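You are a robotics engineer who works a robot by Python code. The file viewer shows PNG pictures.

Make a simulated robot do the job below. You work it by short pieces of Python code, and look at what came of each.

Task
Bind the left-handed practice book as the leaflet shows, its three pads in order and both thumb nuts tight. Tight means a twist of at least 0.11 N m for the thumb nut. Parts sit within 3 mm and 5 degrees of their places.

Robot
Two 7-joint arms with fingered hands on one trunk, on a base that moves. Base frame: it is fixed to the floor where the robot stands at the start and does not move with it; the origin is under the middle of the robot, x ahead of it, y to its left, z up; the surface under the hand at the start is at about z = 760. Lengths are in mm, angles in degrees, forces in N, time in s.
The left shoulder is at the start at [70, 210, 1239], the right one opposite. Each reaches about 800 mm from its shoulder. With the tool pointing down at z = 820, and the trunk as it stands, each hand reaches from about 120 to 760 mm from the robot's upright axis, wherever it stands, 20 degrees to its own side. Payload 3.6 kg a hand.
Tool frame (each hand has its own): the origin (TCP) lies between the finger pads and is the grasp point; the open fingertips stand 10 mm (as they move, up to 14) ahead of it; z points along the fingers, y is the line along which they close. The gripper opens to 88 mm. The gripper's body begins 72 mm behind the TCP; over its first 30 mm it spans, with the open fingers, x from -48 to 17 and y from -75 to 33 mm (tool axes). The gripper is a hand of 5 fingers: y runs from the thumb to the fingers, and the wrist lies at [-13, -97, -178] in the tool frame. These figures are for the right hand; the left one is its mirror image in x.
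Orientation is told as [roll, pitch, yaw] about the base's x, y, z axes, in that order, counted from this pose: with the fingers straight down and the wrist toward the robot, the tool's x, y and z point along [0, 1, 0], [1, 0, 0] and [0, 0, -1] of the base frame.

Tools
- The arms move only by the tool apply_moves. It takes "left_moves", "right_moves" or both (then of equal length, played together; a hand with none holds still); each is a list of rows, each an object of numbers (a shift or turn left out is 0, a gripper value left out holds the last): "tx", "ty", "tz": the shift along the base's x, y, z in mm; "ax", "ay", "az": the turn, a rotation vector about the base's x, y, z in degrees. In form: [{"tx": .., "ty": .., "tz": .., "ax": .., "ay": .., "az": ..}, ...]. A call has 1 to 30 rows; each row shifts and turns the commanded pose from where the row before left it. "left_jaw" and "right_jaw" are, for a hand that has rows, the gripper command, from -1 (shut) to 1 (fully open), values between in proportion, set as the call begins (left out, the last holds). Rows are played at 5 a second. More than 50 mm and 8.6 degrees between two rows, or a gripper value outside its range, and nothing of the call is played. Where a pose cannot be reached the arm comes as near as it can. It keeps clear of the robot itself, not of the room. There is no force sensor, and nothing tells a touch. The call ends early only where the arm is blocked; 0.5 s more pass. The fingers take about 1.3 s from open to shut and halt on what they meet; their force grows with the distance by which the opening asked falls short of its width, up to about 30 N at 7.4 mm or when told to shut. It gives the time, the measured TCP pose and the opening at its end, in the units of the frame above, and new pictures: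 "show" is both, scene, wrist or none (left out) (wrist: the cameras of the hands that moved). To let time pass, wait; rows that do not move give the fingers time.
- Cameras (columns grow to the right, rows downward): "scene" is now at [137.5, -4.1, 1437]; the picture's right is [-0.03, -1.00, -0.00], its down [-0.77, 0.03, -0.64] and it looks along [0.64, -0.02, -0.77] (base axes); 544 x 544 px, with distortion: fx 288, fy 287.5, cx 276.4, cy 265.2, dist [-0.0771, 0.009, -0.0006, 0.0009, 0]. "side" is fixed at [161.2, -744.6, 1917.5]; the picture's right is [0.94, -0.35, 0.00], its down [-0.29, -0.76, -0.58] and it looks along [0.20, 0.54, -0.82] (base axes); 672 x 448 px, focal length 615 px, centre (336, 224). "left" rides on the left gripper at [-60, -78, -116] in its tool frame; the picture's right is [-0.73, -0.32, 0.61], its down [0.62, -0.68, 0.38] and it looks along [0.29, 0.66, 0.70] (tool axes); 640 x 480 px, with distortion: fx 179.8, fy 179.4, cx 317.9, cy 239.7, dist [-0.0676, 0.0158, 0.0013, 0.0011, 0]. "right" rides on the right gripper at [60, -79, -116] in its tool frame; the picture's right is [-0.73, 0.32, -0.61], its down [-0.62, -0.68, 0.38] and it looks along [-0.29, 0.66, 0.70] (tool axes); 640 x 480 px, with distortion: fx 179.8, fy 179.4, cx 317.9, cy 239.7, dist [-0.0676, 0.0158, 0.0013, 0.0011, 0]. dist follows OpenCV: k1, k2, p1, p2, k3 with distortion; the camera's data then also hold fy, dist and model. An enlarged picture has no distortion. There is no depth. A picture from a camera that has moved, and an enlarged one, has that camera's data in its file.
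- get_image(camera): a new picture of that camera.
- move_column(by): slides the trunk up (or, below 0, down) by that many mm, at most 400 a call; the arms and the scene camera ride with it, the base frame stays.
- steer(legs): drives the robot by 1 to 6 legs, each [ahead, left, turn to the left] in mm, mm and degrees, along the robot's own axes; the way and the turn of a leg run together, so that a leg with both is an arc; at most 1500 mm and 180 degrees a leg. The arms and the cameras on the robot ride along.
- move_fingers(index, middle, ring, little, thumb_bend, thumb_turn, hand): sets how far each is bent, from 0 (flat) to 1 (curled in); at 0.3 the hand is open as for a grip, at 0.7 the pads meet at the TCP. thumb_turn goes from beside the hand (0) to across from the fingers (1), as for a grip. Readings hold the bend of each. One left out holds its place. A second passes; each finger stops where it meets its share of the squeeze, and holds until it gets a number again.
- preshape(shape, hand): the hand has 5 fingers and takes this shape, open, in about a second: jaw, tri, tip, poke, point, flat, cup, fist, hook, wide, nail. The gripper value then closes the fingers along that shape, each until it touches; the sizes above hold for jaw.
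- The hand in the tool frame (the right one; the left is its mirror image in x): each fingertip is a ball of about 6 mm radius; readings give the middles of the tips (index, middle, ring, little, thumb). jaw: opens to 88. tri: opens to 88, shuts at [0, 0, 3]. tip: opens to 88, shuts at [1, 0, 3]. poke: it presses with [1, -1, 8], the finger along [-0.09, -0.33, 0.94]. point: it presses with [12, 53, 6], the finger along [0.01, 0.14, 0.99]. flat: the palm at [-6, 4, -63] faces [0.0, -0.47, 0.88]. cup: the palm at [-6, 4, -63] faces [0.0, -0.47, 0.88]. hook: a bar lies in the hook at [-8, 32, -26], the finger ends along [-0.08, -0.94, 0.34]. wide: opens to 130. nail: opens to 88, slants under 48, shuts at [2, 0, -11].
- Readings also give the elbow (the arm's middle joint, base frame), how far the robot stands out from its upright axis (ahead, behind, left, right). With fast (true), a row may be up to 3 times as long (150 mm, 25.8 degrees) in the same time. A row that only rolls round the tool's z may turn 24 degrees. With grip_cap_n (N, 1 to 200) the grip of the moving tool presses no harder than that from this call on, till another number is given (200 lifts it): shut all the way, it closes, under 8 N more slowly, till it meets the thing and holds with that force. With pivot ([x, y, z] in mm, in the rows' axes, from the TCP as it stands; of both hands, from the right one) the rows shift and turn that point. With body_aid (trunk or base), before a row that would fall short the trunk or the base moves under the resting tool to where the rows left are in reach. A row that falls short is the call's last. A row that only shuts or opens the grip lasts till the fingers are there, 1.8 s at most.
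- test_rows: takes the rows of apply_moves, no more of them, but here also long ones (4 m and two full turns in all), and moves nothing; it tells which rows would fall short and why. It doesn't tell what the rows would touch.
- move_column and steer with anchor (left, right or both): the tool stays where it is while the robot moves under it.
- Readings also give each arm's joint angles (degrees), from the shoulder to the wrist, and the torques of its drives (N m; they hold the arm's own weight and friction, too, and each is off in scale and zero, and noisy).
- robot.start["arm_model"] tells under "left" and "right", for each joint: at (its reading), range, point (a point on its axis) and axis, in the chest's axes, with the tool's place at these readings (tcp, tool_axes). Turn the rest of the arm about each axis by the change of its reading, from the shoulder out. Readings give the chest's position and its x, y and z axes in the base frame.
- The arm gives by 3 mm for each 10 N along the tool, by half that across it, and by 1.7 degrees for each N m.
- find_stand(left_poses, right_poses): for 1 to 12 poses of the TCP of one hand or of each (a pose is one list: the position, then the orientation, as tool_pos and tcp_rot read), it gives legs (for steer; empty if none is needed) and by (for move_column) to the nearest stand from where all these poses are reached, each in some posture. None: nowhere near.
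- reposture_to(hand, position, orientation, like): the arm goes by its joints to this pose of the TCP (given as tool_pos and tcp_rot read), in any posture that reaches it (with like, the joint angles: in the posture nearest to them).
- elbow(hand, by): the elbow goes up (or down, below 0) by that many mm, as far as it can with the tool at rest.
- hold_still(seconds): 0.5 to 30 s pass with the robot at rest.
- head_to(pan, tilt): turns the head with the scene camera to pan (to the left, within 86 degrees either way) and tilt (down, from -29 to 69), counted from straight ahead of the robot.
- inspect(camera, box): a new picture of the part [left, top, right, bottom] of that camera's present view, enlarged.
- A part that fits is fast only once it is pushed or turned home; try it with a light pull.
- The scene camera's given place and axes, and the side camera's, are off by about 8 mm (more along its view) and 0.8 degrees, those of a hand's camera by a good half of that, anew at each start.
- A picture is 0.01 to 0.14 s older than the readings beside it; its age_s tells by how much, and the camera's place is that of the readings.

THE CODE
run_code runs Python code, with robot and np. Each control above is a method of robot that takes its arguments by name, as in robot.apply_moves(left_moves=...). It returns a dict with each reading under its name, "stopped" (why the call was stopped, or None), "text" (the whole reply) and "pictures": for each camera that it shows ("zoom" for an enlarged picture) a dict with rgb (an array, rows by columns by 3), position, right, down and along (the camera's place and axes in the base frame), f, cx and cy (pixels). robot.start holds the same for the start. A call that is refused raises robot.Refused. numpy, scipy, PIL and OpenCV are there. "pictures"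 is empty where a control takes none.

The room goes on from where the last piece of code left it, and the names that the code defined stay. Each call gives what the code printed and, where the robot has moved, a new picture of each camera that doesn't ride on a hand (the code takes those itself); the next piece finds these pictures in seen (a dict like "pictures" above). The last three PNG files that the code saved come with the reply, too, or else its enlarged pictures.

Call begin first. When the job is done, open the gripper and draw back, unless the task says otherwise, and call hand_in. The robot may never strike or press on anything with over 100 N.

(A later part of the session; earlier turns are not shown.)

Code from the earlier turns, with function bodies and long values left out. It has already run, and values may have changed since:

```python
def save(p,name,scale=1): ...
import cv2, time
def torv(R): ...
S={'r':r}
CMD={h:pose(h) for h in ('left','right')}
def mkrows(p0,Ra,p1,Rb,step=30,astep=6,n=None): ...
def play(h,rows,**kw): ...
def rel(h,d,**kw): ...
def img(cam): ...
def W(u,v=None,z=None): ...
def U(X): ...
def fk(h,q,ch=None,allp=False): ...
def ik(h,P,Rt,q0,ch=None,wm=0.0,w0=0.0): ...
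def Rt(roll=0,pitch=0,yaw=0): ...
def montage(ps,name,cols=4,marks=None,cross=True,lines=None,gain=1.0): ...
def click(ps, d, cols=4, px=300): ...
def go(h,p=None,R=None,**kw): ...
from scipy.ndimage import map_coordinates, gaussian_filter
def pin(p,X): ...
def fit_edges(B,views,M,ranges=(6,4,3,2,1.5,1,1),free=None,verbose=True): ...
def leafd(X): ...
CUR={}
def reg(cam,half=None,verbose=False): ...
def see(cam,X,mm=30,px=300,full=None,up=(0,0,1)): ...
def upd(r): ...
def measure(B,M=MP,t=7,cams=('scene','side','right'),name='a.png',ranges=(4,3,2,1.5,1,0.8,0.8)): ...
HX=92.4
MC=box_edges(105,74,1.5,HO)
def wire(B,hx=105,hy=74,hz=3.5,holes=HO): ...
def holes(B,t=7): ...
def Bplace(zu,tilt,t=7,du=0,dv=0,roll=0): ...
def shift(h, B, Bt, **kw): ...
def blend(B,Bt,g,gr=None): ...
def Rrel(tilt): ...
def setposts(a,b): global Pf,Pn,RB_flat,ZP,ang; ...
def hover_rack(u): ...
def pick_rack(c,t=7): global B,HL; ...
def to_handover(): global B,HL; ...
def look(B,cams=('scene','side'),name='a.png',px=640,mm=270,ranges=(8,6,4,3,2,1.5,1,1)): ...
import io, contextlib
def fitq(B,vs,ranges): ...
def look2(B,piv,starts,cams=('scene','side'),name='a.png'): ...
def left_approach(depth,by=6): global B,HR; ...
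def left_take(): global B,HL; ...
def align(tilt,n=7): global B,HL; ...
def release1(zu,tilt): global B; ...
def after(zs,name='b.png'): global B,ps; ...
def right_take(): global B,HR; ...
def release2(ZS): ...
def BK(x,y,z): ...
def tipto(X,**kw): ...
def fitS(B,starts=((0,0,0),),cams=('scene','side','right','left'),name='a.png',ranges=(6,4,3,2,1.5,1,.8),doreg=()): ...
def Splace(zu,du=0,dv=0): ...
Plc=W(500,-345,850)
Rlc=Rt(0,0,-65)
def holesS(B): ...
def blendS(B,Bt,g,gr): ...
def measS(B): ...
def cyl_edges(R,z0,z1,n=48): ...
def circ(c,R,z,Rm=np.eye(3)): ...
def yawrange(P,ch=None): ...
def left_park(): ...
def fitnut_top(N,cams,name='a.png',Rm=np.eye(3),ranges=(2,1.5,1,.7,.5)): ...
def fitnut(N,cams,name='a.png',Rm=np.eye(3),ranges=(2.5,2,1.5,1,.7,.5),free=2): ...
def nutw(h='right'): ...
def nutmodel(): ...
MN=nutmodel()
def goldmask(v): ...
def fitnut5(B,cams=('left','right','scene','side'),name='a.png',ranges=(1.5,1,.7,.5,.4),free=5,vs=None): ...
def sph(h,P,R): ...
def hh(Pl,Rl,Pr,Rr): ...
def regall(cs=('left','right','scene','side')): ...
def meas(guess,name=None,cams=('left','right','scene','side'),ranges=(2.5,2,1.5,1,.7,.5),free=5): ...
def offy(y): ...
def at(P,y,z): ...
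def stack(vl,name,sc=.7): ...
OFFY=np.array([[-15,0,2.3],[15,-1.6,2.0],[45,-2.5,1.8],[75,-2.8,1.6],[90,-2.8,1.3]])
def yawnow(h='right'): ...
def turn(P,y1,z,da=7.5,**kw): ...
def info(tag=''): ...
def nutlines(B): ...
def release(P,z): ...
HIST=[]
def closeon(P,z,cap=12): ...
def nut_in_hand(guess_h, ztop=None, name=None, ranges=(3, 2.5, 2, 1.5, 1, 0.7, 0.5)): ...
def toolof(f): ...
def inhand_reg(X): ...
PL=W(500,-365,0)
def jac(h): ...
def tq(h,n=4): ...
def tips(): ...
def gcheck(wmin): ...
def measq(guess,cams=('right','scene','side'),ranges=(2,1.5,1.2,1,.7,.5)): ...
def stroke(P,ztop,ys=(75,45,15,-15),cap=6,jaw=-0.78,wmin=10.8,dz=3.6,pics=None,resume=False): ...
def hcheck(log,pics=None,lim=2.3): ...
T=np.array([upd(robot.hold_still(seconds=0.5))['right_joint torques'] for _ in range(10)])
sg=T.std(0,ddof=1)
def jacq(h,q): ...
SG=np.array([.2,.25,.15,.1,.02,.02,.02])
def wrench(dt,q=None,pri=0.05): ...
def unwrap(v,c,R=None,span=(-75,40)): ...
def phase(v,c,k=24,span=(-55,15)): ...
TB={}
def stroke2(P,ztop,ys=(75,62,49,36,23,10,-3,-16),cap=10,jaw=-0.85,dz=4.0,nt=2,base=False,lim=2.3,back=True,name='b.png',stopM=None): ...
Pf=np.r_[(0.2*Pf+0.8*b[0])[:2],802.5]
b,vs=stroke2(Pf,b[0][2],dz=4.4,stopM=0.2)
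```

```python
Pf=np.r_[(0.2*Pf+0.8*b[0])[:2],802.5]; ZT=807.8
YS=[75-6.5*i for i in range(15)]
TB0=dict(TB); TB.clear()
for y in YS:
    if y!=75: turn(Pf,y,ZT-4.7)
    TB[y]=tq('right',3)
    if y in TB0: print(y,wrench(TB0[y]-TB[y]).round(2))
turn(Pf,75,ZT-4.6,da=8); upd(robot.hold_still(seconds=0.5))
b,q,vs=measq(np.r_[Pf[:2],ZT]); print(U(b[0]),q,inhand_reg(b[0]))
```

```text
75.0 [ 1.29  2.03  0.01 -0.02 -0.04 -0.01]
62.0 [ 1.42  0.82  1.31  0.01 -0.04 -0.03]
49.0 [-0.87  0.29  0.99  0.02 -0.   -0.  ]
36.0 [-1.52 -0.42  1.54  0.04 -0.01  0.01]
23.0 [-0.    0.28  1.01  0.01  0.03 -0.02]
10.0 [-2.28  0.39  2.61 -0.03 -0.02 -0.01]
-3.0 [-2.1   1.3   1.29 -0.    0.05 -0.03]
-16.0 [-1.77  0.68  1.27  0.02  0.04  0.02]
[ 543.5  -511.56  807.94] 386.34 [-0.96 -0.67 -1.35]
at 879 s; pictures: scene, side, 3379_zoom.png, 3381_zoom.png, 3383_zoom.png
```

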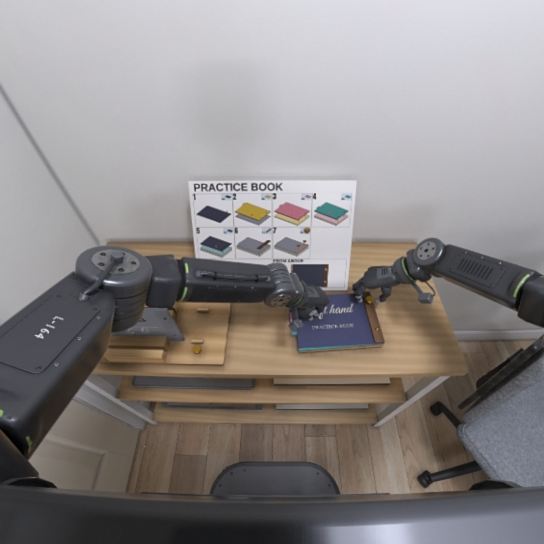

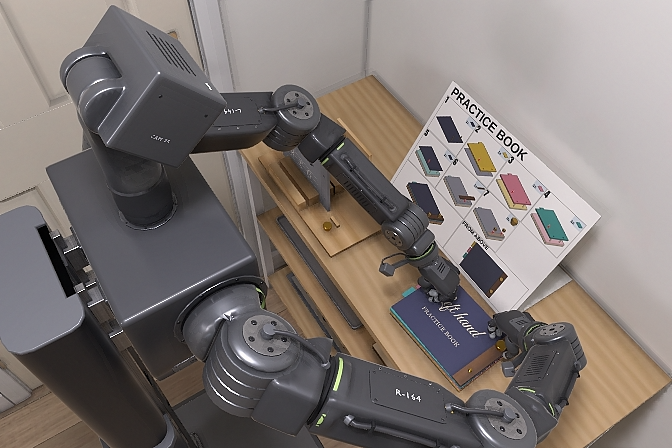

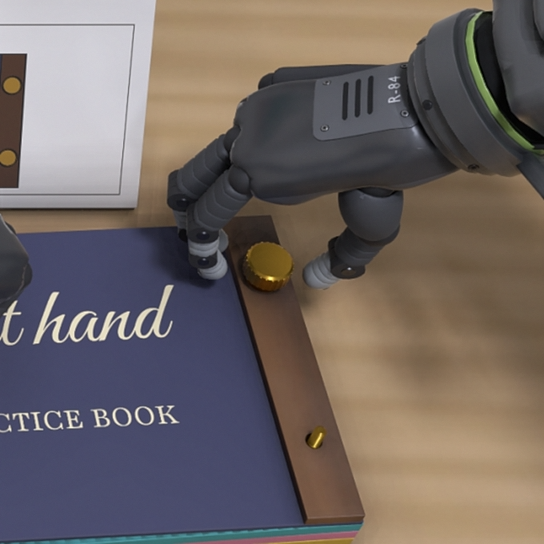

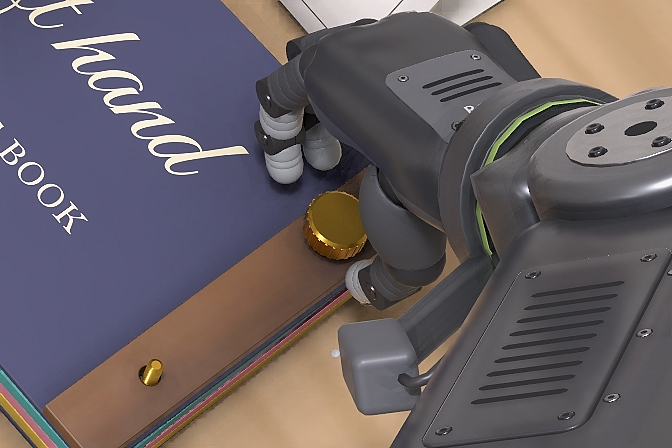

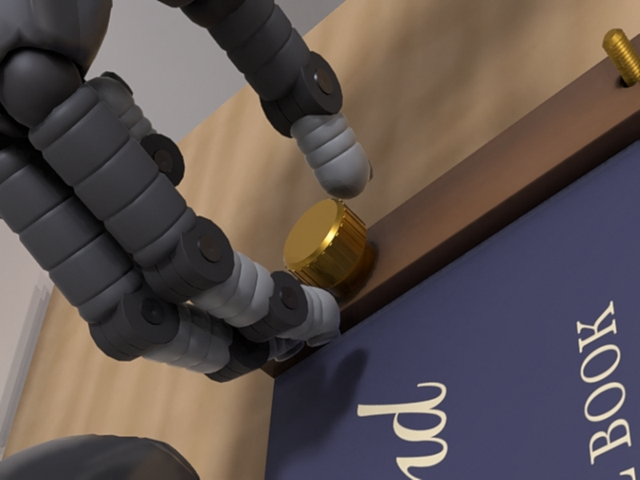

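```python
b,vs=stroke2(Pf,ZT,ys=YS,cap=18,jaw=-0.95,dz=4.4,nt=2,lim=2.0,stopM=0.35)
montage(vs,'a.png',gain=1.4)
```

```text
75 w 13.4 h(0.3,1.6) ph  6.6 rel 10.0 s0.3 yawerr 0.0 [ 0.56  0.36 -0.05  0.08] F [-0.4  0.5 -0.2] Mz -0.039
  68 w 13.5 h(-0.2,1.2) ph  4.3 rel 14.1 s0.4 yawerr 0.1 [0.82 0.55 0.06 0.07] F [-0.2  0.7  1.5] Mz -0.017
  62 w 12.4 h(-0.8,0.6) ph  9.9 rel 10.9 s0.6 yawerr 0.4 [1.2  0.56 0.26 0.11] F [0.4 2.1 0.2] Mz -0.050
  55 w 12.0 h(-0.7,0.6) ph  0.5 rel  8.4 s0.5 yawerr 0.0 [1.43 0.48 0.04 0.12] F [-0.9  2.   0.5] Mz -0.028
  49 w 11.6 h(-0.5,0.6) ph 11.0 rel 10.2 s0.3 yawerr 0.2 [ 1.23  0.35 -0.02  0.18] F [-2.4  1.   1. ] Mz -0.067
  42 w 12.1 h(-0.8,0.5) ph  2.2 rel  7.8 s0.7 yawerr 0.3 [1.05 0.24 0.21 0.18] F [-2.   1.4  0.9] Mz -0.114
  36 w 12.1 h(-0.7,0.6) ph 12.5 rel  9.7 s0.6 yawerr 0.2 [0.55 0.16 0.57 0.13] F [-1.6  1.4  0.6] Mz -0.082
  29 w 11.5 h(-0.6,0.8) ph  4.8 rel  8.2 s0.6 yawerr 0.4 [1.56 0.12 0.77 0.19] F [-1.   2.2  0.6] Mz -0.122
  23 w 11.6 h(-0.6,0.9) ph 12.3 rel  7.4 s0.6 yawerr 0.3 [2.33 0.17 0.86 0.22] F [-0.8  3.2  0.2] Mz -0.102
  16 w 11.6 h(-0.6,0.8) ph  5.3 rel  7.1 s0.5 yawerr 0.1 [ 1.86 -0.06  0.44  0.16] F [-1.1  1.   0.8] Mz -0.124
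  10 w 11.5 h(-0.8,0.7) ph 13.3 rel  6.6 s0.6 yawerr 0.1 [ 2.17 -0.02  0.39  0.13] F [-2.4  1.   1.5] Mz -0.060
   3 w 11.5 h(-1.0,0.6) ph  9.1 rel  8.6 s0.6 yawerr 0.5 [ 2.58 -0.02  0.32  0.16] F [-2.9  1.5  2.5] Mz -0.168
  -3 w 11.5 h(-0.7,1.0) ph  3.4 rel  9.5 s0.6 yawerr 0.2 [ 2.61 -0.24  0.54  0.22] F [0.2 2.3 0.8] Mz -0.127
  -9 w 12.8 h(-0.0,0.1) ph  4.9 rel  2.8 s0.4 yawerr 0.1 [ 2.81 -0.07  0.42  0.05] F [-1.7  2.   0.4] Mz 0.026
 -16 w 12.7 h(-0.3,0.0) ph  3.8 rel  8.5 s0.5 yawerr -0.3 [3.02 0.02 0.37 0.02] F [-2.5  2.2  0.6] Mz 0.045
  nut [ 541.96 -510.4   807.39] off [-1.6  0.9] q 390 in hand [ 0.9  0.1 -1.1] 914.3
at 914 s; pictures: scene, side, b.png, a.png
```

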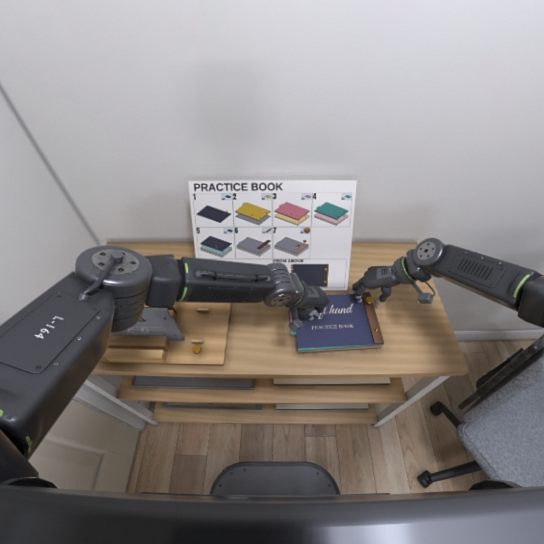

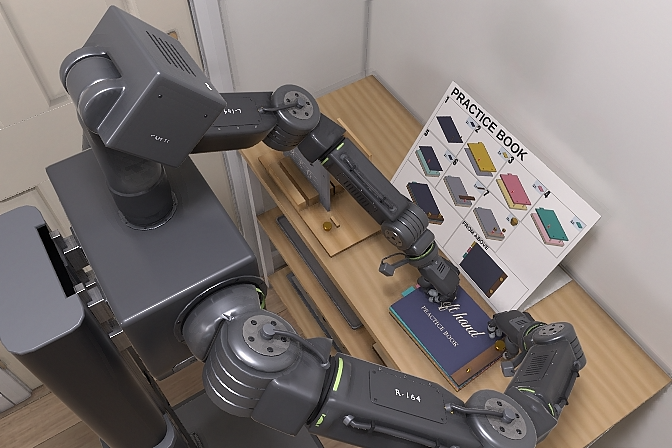

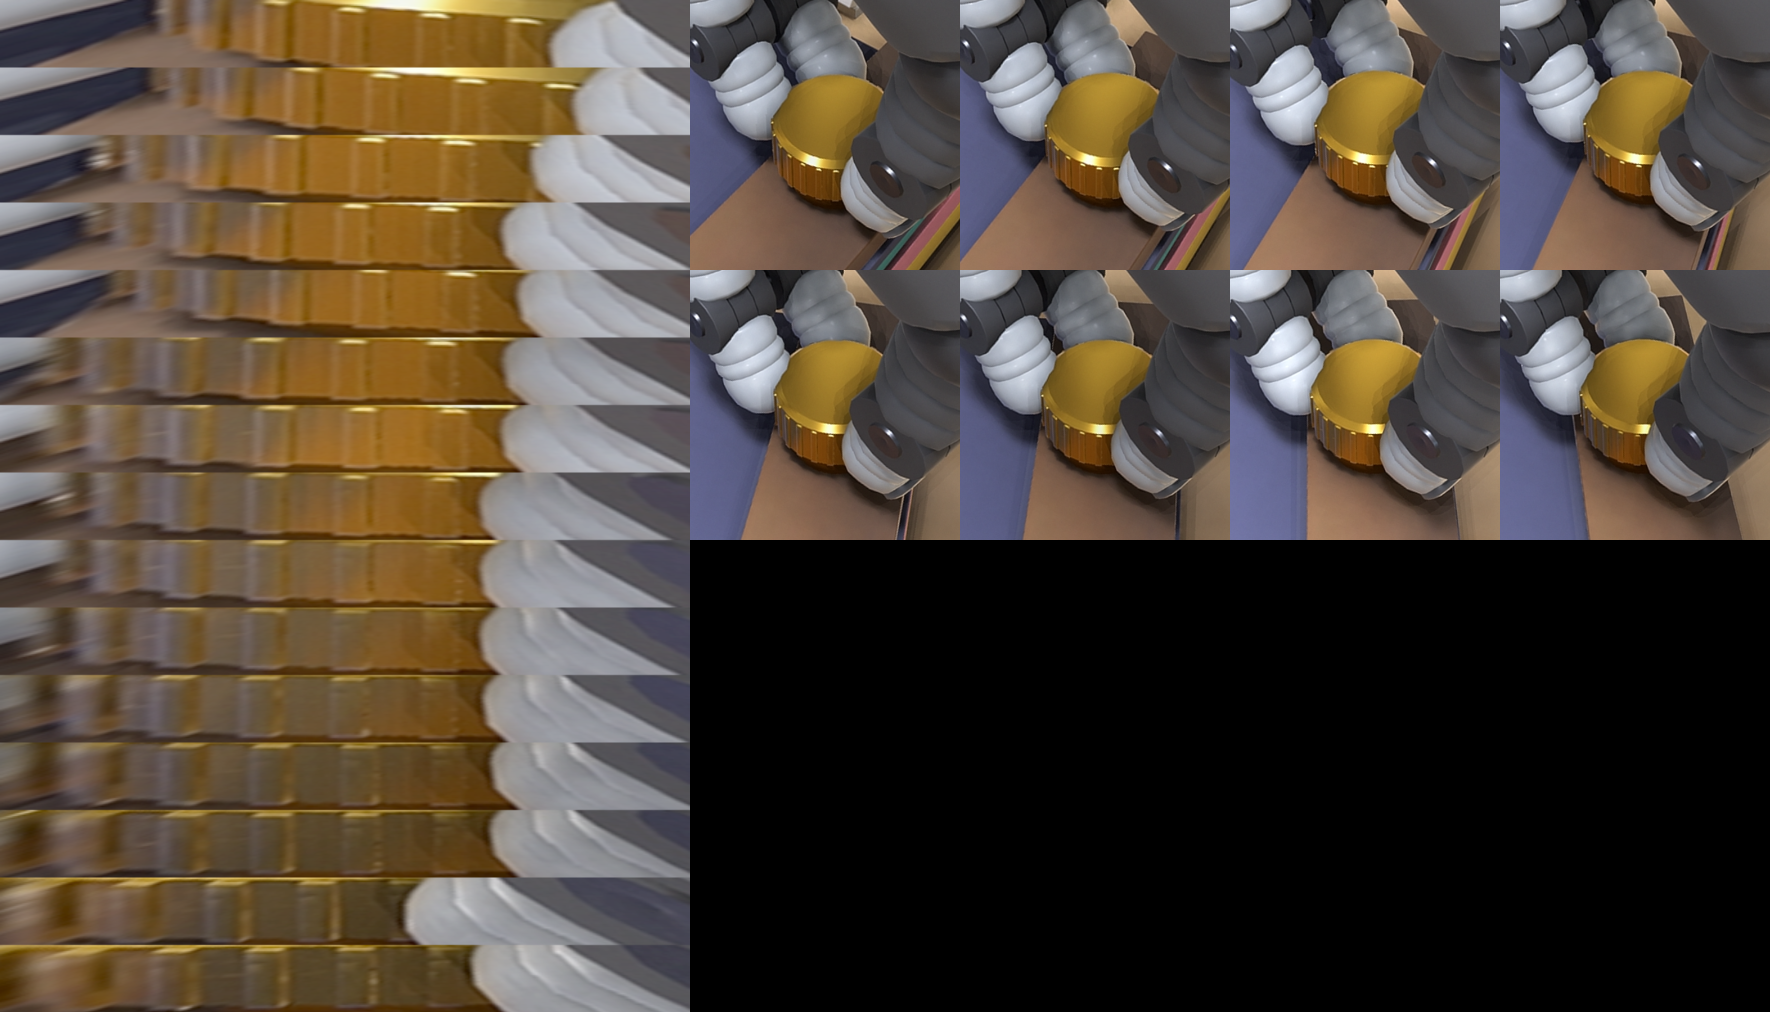

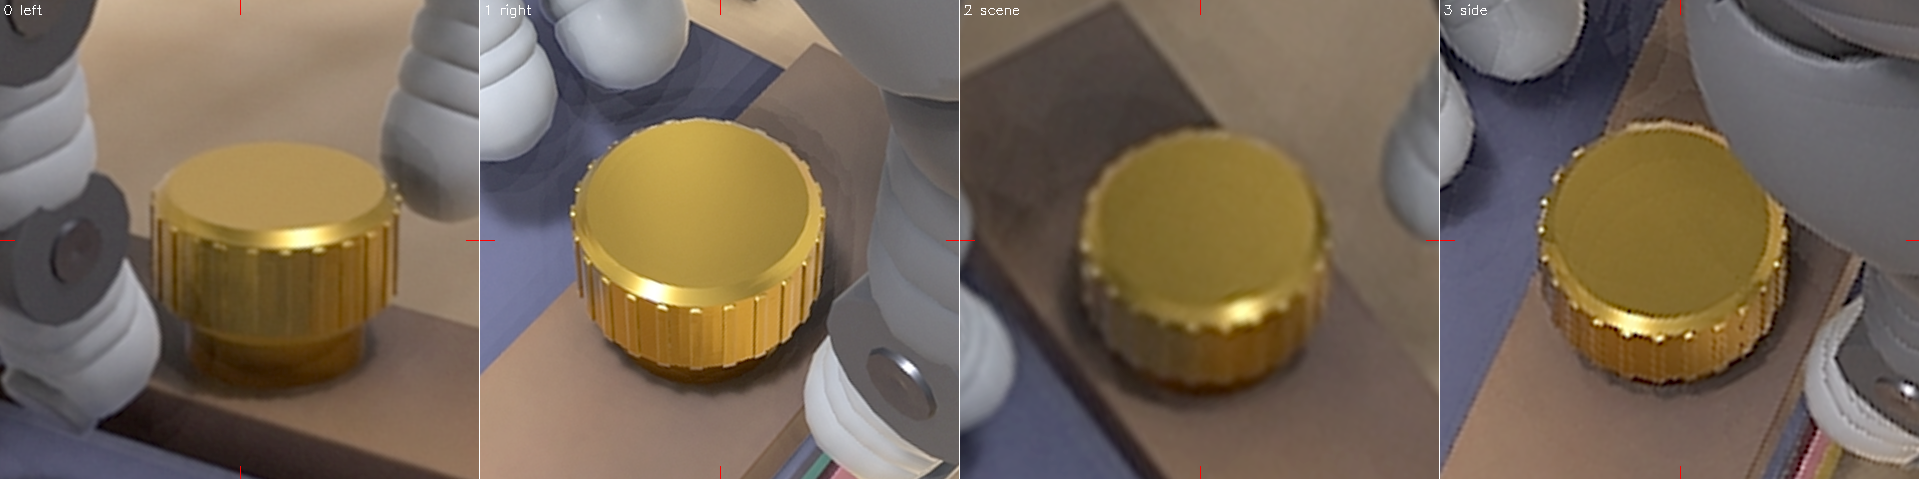

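```python
def nut_in_hand(guess_h,name=None,starts=((0,0),(-1.6,0),(1.6,0),(0,-1.6),(0,1.6),(-1.6,-1.6))):
    CUR.pop('right',None); f=img('right'); ptool,Rtool=toolof(f)
    X=ptool+Rtool@guess_h; v=see('right',X-[0,0,6],44,480,full=f); out=[]
    for s0 in starts:
        s=io.StringIO()
        with contextlib.redirect_stdout(s): bb=fit_edges((X+Rtool@np.r_[s0,0],np.eye(3)),[v],MN,ranges=(1.2,1,.7,.5,.4),free=np.eye(6)[:2])
        x=s.getvalue().split(); out.append((int(x[2])*float(x[4])*(1-float(x[6])),bb))
    q,bb=max(out,key=lambda o:o[0])
    if name: montage([v],name,lines=nutlines(bb),gain=1.3)
    return Rtool.T@(bb[0]-ptool),q,v,bb
def leftphase(X):
    v=see('left',X-[0,0,6],40,480); out=[]
    for s0 in [(0,0),(1.5,0),(-1.5,0),(0,1.5),(0,-1.5)]:
        s=io.StringIO()
        with contextlib.redirect_stdout(s): bb=fit_edges((X+v['right']*s0[0]+v['down']*s0[1],np.eye(3)),[v],MN,ranges=(1.2,1,.7,.5,.4),free=[np.r_[v['right'],0,0,0],np.r_[v['down'],0,0,0]])
        x=s.getvalue().split(); out.append((int(x[2])*float(x[4])*(1-float(x[6])),bb))
    q,bb=max(out,key=lambda o:o[0]); return v,bb
REC=[]
def probe(P,zt,nt=2,y=None):
    y=round(yawnow(),1); t=tq('right',nt); h,q,v,bb=nut_in_hand(np.array([0,0.6,-1.6])); ph,s=phase(v,bb[0]); R=toolof(img('right'))[1]; yw=np.degrees(np.arctan2(R[1,1],R[0,1]))
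    ks=sorted(TB); base=np.array([np.interp(y,ks,[TB[k][j] for k in ks]) for j in range(7)]); w=wrench(t-base)
    vl_,bl=leftphase(np.r_[P[:2],zt])
    print('%5.1f w %.1f h(%.1f,%.1f) q%d ph %4.1f rel %4.1f s%.1f'%(y,S['r']['right_grip_width'],h[0],h[1],q,ph,(ph-yw)%15,s),t[4:].round(2),'F %s Mz %.3f'%(w[:3].round(1),w[5]),'tips y',[float(a[1]) for a in tips()])
    REC.append(dict(y=y,v=v,bb=bb,vl=vl_,bl=bl,w=w,h=h,ph=ph)); return h,w
def showrec(recs,name='b.png',px=240):
    top=[];bot=[]
    for r in recs:
        montage([r['v']],'t.png',lines=nutlines(r['bb'])[:1],gain=1.3); top.append(cv2.resize(cv2.imread('t.png')[60:420,60:420,::-1],(px,px),interpolation=cv2.INTER_AREA))
        montage([r['vl']],'t.png',gain=1.5); bot.append(cv2.resize(cv2.imread('t.png')[60:420,60:420,::-1],(px,px),interpolation=cv2.INTER_AREA))
    import os; os.remove('t.png'); n=min(8,len(recs)); z=np.zeros((px,px,3),'u1'); rows=[]
    for i in range(0,len(recs),n): rows+=[np.hstack((top[i:i+n]+[z]*n)[:n]),np.hstack((bot[i:i+n]+[z]*n)[:n])]
    save(np.vstack(rows),name)
Pf=np.r_[b[0][:2],802.5]; ZT=807.6
OFFY[:,1]+=-0.7; OFFY[:,2]+=0.9
turn(Pf,55.5,ZT-4.7); REC=[]
probe(Pf,ZT)
print(inhand_reg(measq(np.r_[Pf[:2],ZT],cams=('right','scene'))[0][0]))
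showrec(REC,px=400)
```

```text
55.5 w 33.2 h(0.2,0.1) q123 ph  4.8 rel 12.8 s0.7 [0.2  0.2  0.03] F [ 0.1 -0.1 -0.1] Mz -0.009 tips y [23.6, 22.7, -23.0]
[ 0.27  0.15 -1.45]
at 916 s; pictures: scene, side, b.png
```

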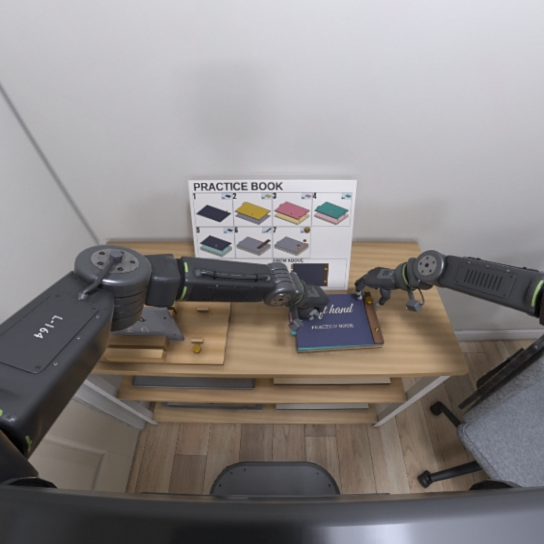

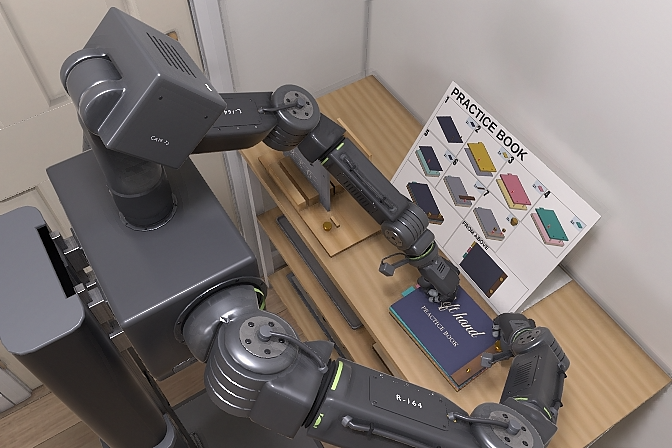

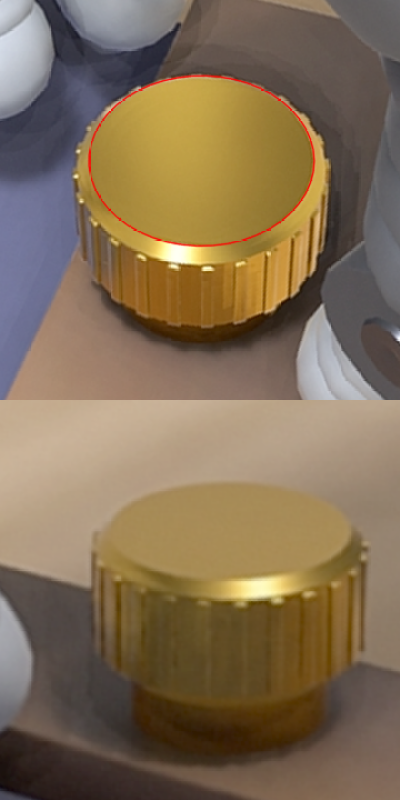

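```python
def nearpost(P):
    vs=[see(c,P-[0,0,3],30,400) for c in ['scene','right']]; return vs
reg('scene'); v0=see('scene',W(500,-430,787),280,700)
play('right',[dict(tx=0)],right_jaw=-1.0,grip_cap_n=30); h,w=probe(Pf,ZT)
for y in np.arange(50.5,15,-5):
    if abs(h[0])>2.2 or S['r']['right_grip_width']<7 or abs(w[5])>0.3: print('stop'); break
    turn(Pf,y,ZT-4.7); h,w=probe(Pf,ZT)
showrec(REC[1:])
reg('scene'); v1=see('scene',W(500,-430,787),280,700); montage([v0,v1],'a.png')
```

```text
55.5 w 6.4 h(-1.1,1.4) q102 ph  4.0 rel 12.0 s0.7 [ 0.33  0.68 -0.01] F [2.4 1.1 0.9] Mz 0.035 tips y [8.7, 8.8, -11.6]
stop
at 919 s; pictures: scene, side, b.png, a.png
```

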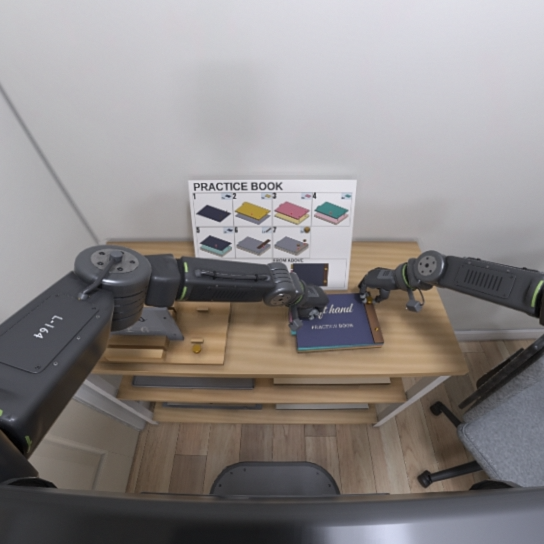

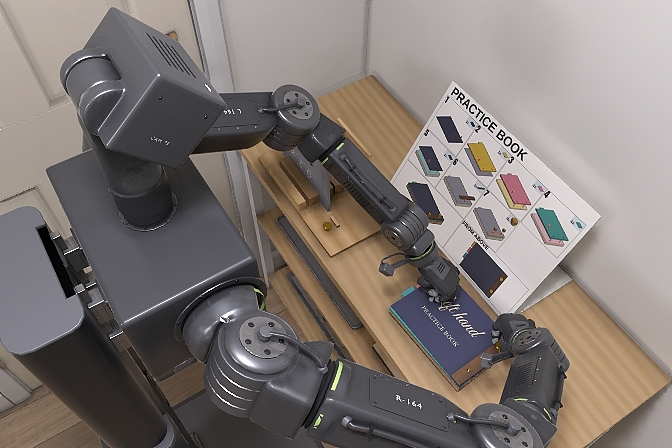

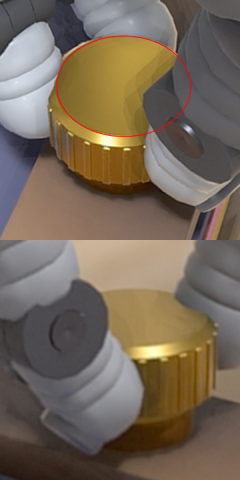

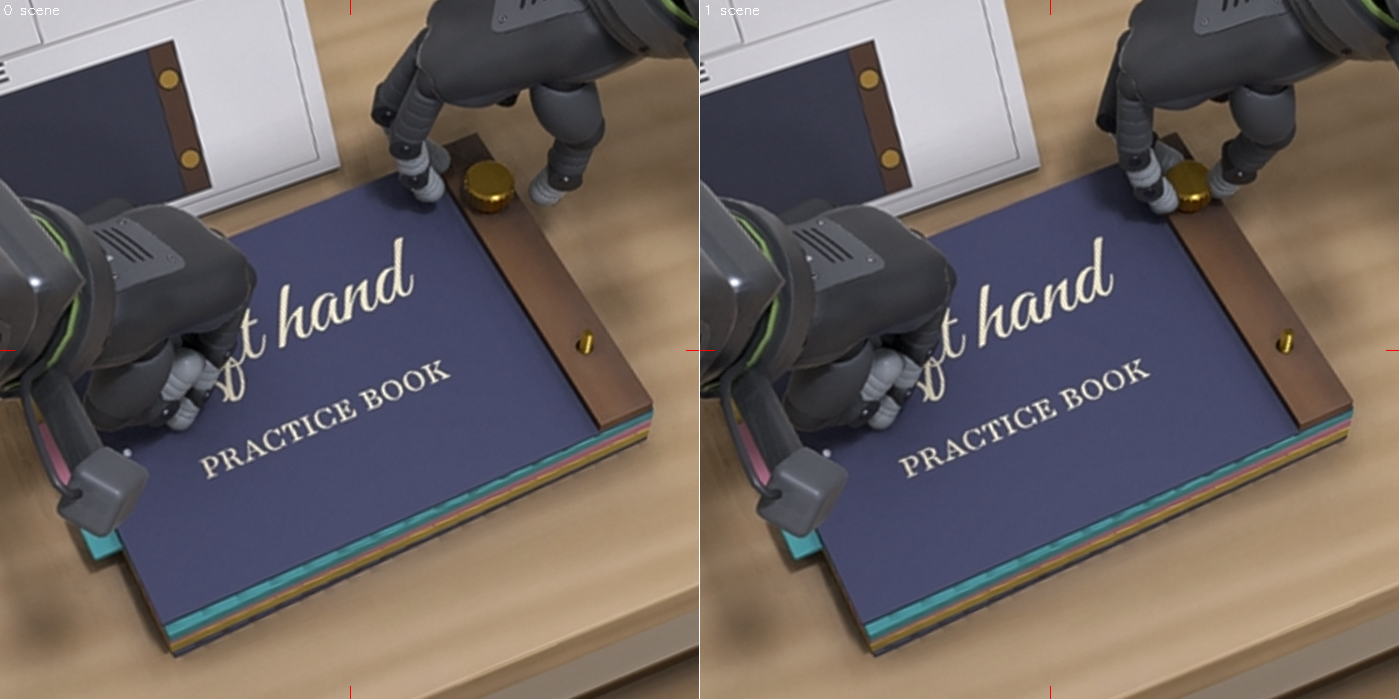

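```python
print(tips())
for y in np.arange(50.5,15,-5):
    turn(Pf,y,ZT-4.7); h,w=probe(Pf,ZT)
    if abs(h[0]+0.5)>2.2 or S['r']['right_grip_width']<3.5 or abs(w[5])>0.3: print('stop'); break
showrec(REC[1:])
reg('scene'); v1=see('scene',W(500,-430,787),280,700); montage([v0,v1],'a.png')
```

```text
(array([8.7, 8.7, 3.6]), array([-8.5,  8.8,  2.7]), array([ -1.5, -11.6,   1.8]))
 50.5 w 6.6 h(-1.4,1.2) q109 ph  1.2 rel 13.8 s0.7 [0.2  0.82 0.1 ] F [ 2.5  1.6 -0.4] Mz -0.078 tips y [9.1, 8.8, -12.9]
 45.5 w 6.5 h(-0.9,0.8) q97 ph  7.4 rel 10.0 s0.7 [0.14 0.55 0.16] F [-0.   1.3  1.2] Mz -0.112 tips y [9.1, 8.3, -13.4]
 40.5 w 5.6 h(0.0,0.8) q99 ph  1.2 rel  8.8 s0.7 [0.18 0.42 0.24] F [-2.4  1.9  1.8] Mz -0.138 tips y [9.7, 6.7, -12.2]
 35.5 w 5.6 h(-0.5,0.7) q103 ph  0.4 rel 13.1 s0.7 [0.02 0.48 0.08] F [ 1.  -0.6  0.2] Mz -0.141 tips y [8.9, 8.0, -12.7]
 30.5 w 5.7 h(-1.0,0.8) q111 ph 14.5 rel  2.3 s0.7 [-0.19  0.06  0.05] F [ 1.1 -2.4  0.2] Mz -0.178 tips y [8.9, 9.8, -13.7]
 25.5 w 5.7 h(-0.5,0.8) q108 ph 11.5 rel  4.1 s0.7 [ 0.07 -0.12  0.15] F [-2.9 -1.2  0.2] Mz -0.219 tips y [8.9, 8.6, -11.9]
 20.5 w 5.7 h(1.3,0.4) q99 ph  4.7 rel  2.3 s0.2 [0.11 0.52 0.22] F [-2.5  1.8  1.8] Mz -0.183 tips y [8.9, 8.6, -12.9]
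 15.5 w 1.8 h(-1.1,-1.3) q91 ph  7.1 rel  9.8 s0.2 [-0.06 -0.38 -0.04] F [-3.  -2.1 -1.4] Mz -0.039 tips y [-5.2, -4.3, 14.6]
stop
at 934 s; pictures: scene, side, b.png, a.png
```

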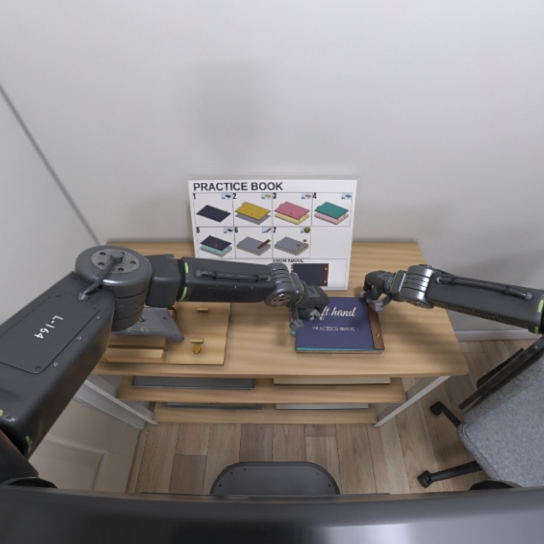

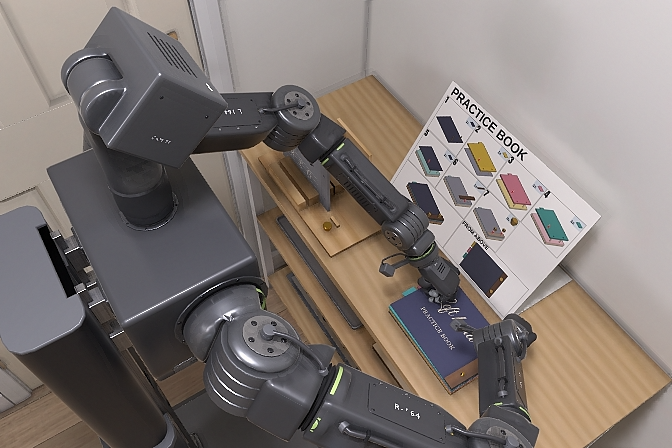

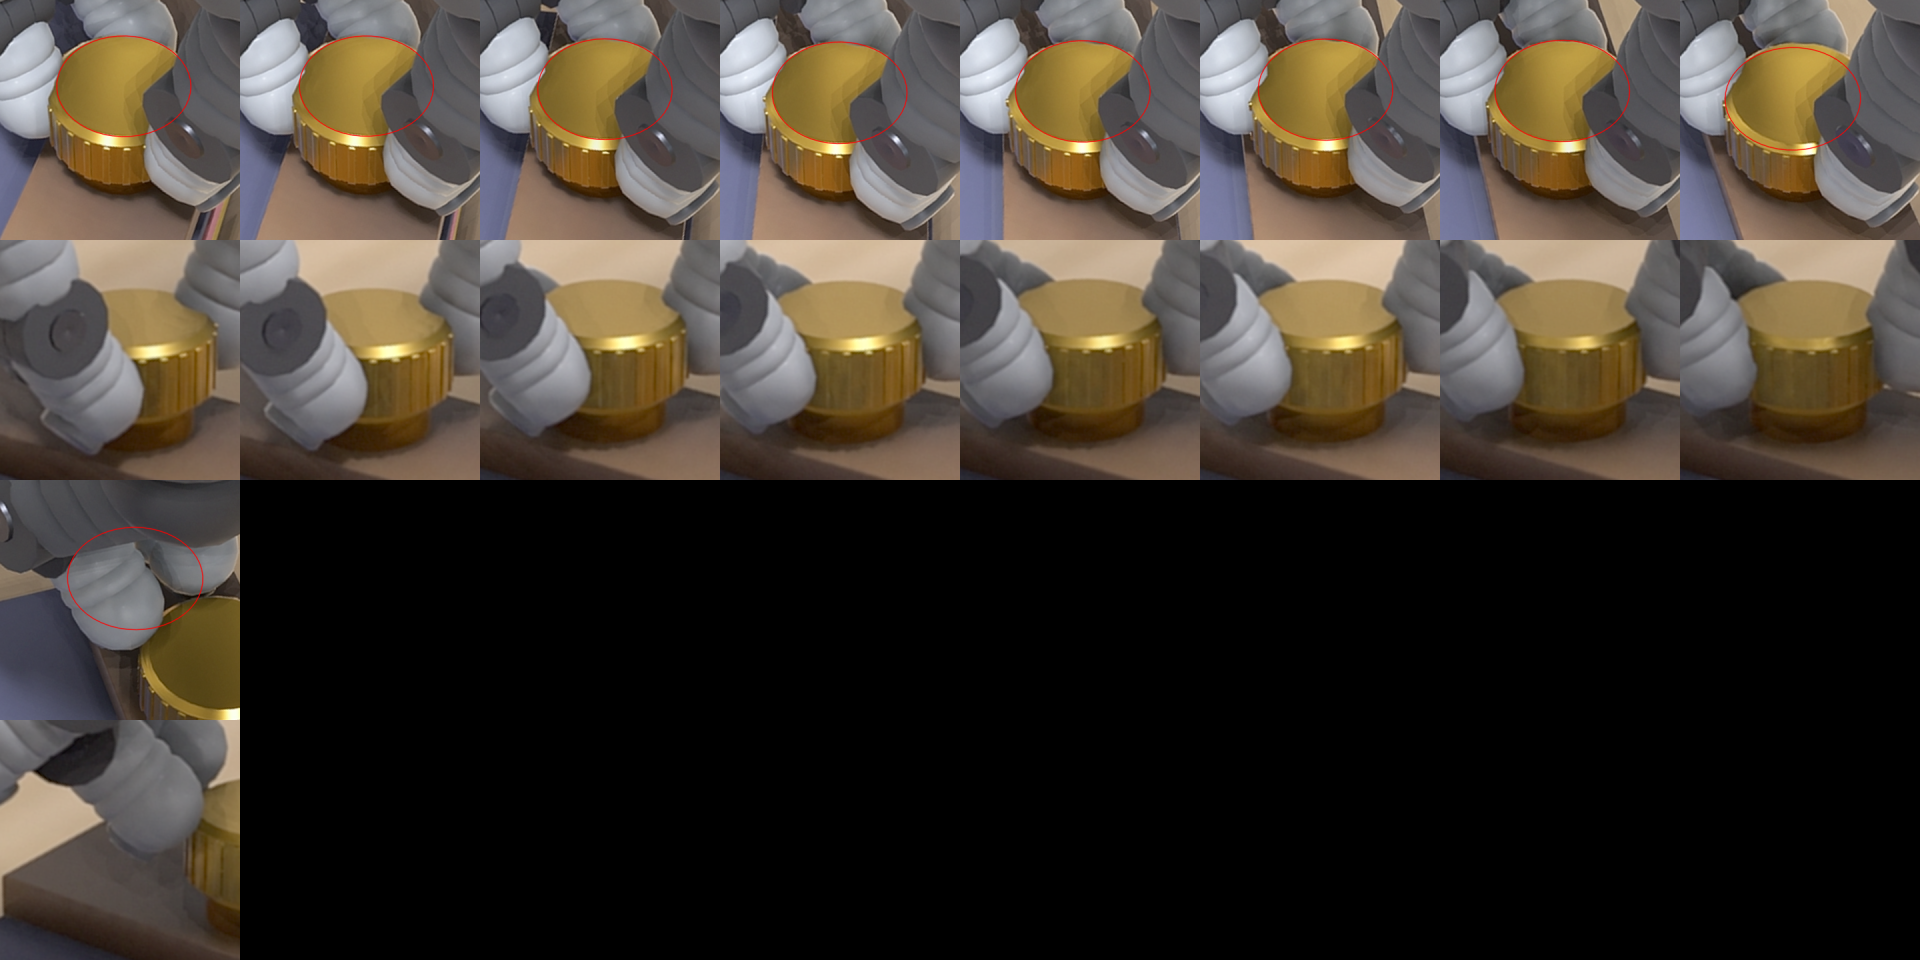

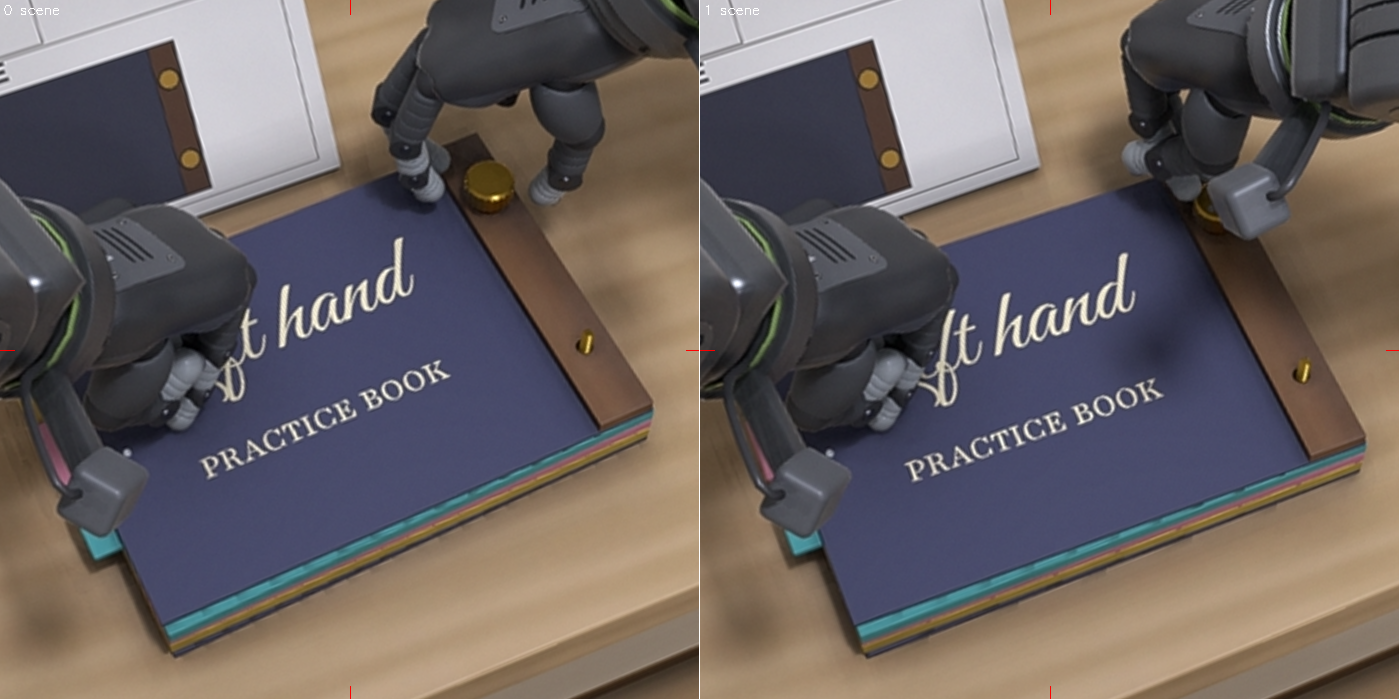

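```python
rel('right',W(2,0,0)+[0,0,25],step=5,quiet=True)
play('right',[dict(tx=0)]*3,right_jaw=-0.25); print(tips())
go('right',np.r_[Pf[:2],840],Rt(0,0,70),step=10,astep=8,quiet=True); upd(robot.hold_still(seconds=0.5)); regall(('right','scene','side'))
vs=[see(c,W(490,-512,795),150,480) for c in ['left','right','scene','side']]
montage(vs,'a.png',gain=1.2)
```

```text
(array([ 7.1, 22.1,  4.8]), array([-7.7, 23.3,  3.4]), array([  0.2, -23.3,   3.2]))
at 940 s; pictures: scene, side, a.png
```

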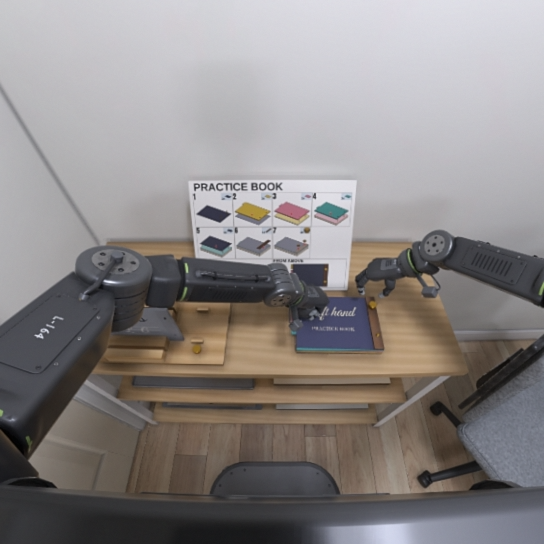

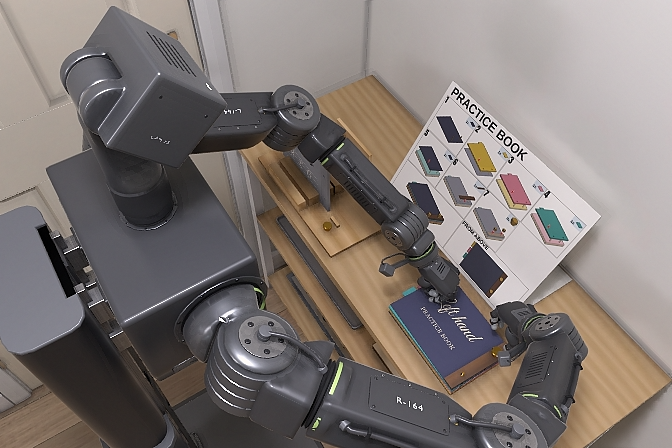

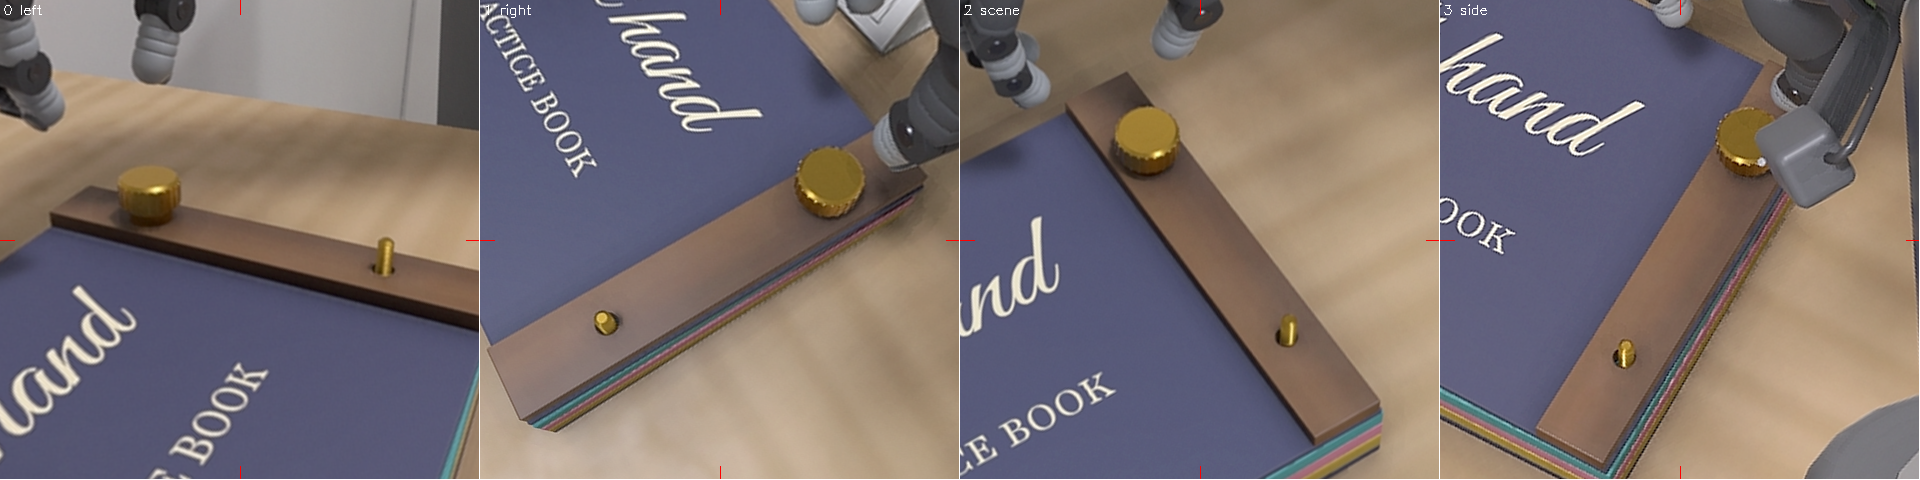

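```python
Xf=click(vs,[(830,178),(1148,130)],4,480); Xn=click(vs,[(601,319),(1291,319),(1627,346)],4,480)
b,q,v2=measq(Xf,cams=('right','scene')); print(U(b[0]),q)
setposts(Xn,np.r_[b[0][:2],802.5]); NF=b[0].copy()
go('left',PL+[0,0,800],Rlc,step=2.5,quiet=True); go('left',Plc+[0,0,10],Rlc,step=15,quiet=True); upd(robot.hold_still(seconds=0.5)); regall()
C0=Bplace(784,0,3)[0]*[1,1,0]; print(HX,MC[0].min(0),MC[0].max(0))
def box(z,hx=105,hy=74): return np.array([BK(x,y,z) for x,y in [(-hx,-hy),(hx,-hy),(hx,hy),(-hx,hy),(-hx,-hy)]])
ps=[see(c,BK(x,y,775),60,480) for x,y,c in [(-105,-74,'scene'),(-105,-74,'side'),(-105,-74,'left'),(-105,74,'left'),(105,-74,'scene'),(105,-74,'side'),(105,-74,'right'),(105,74,'right')]]
montage(ps,'a.png',gain=1.3)
montage(ps,'b.png',gain=1.3,lines=[box(787.2),box(760.2)]+[np.array([BK(x,y,760),BK(x,y,787)]) for x in(-105,105) for y in (-74,74)])
```

```text
[ 526.78 -517.44  806.88] err [0.41 0.41]
[ 446.99 -515.83  802.46] err [0.14 0.29 0.26]
[ 527.44 -516.83  807.47] 266.88
ang -0.7119968478551197 ZP 802.47946456386 d 80.45027203786404
92.4 [-105.   -74.    -1.5] [105.   74.    1.5]
at 943 s; pictures: scene, side, a.png, b.png
```

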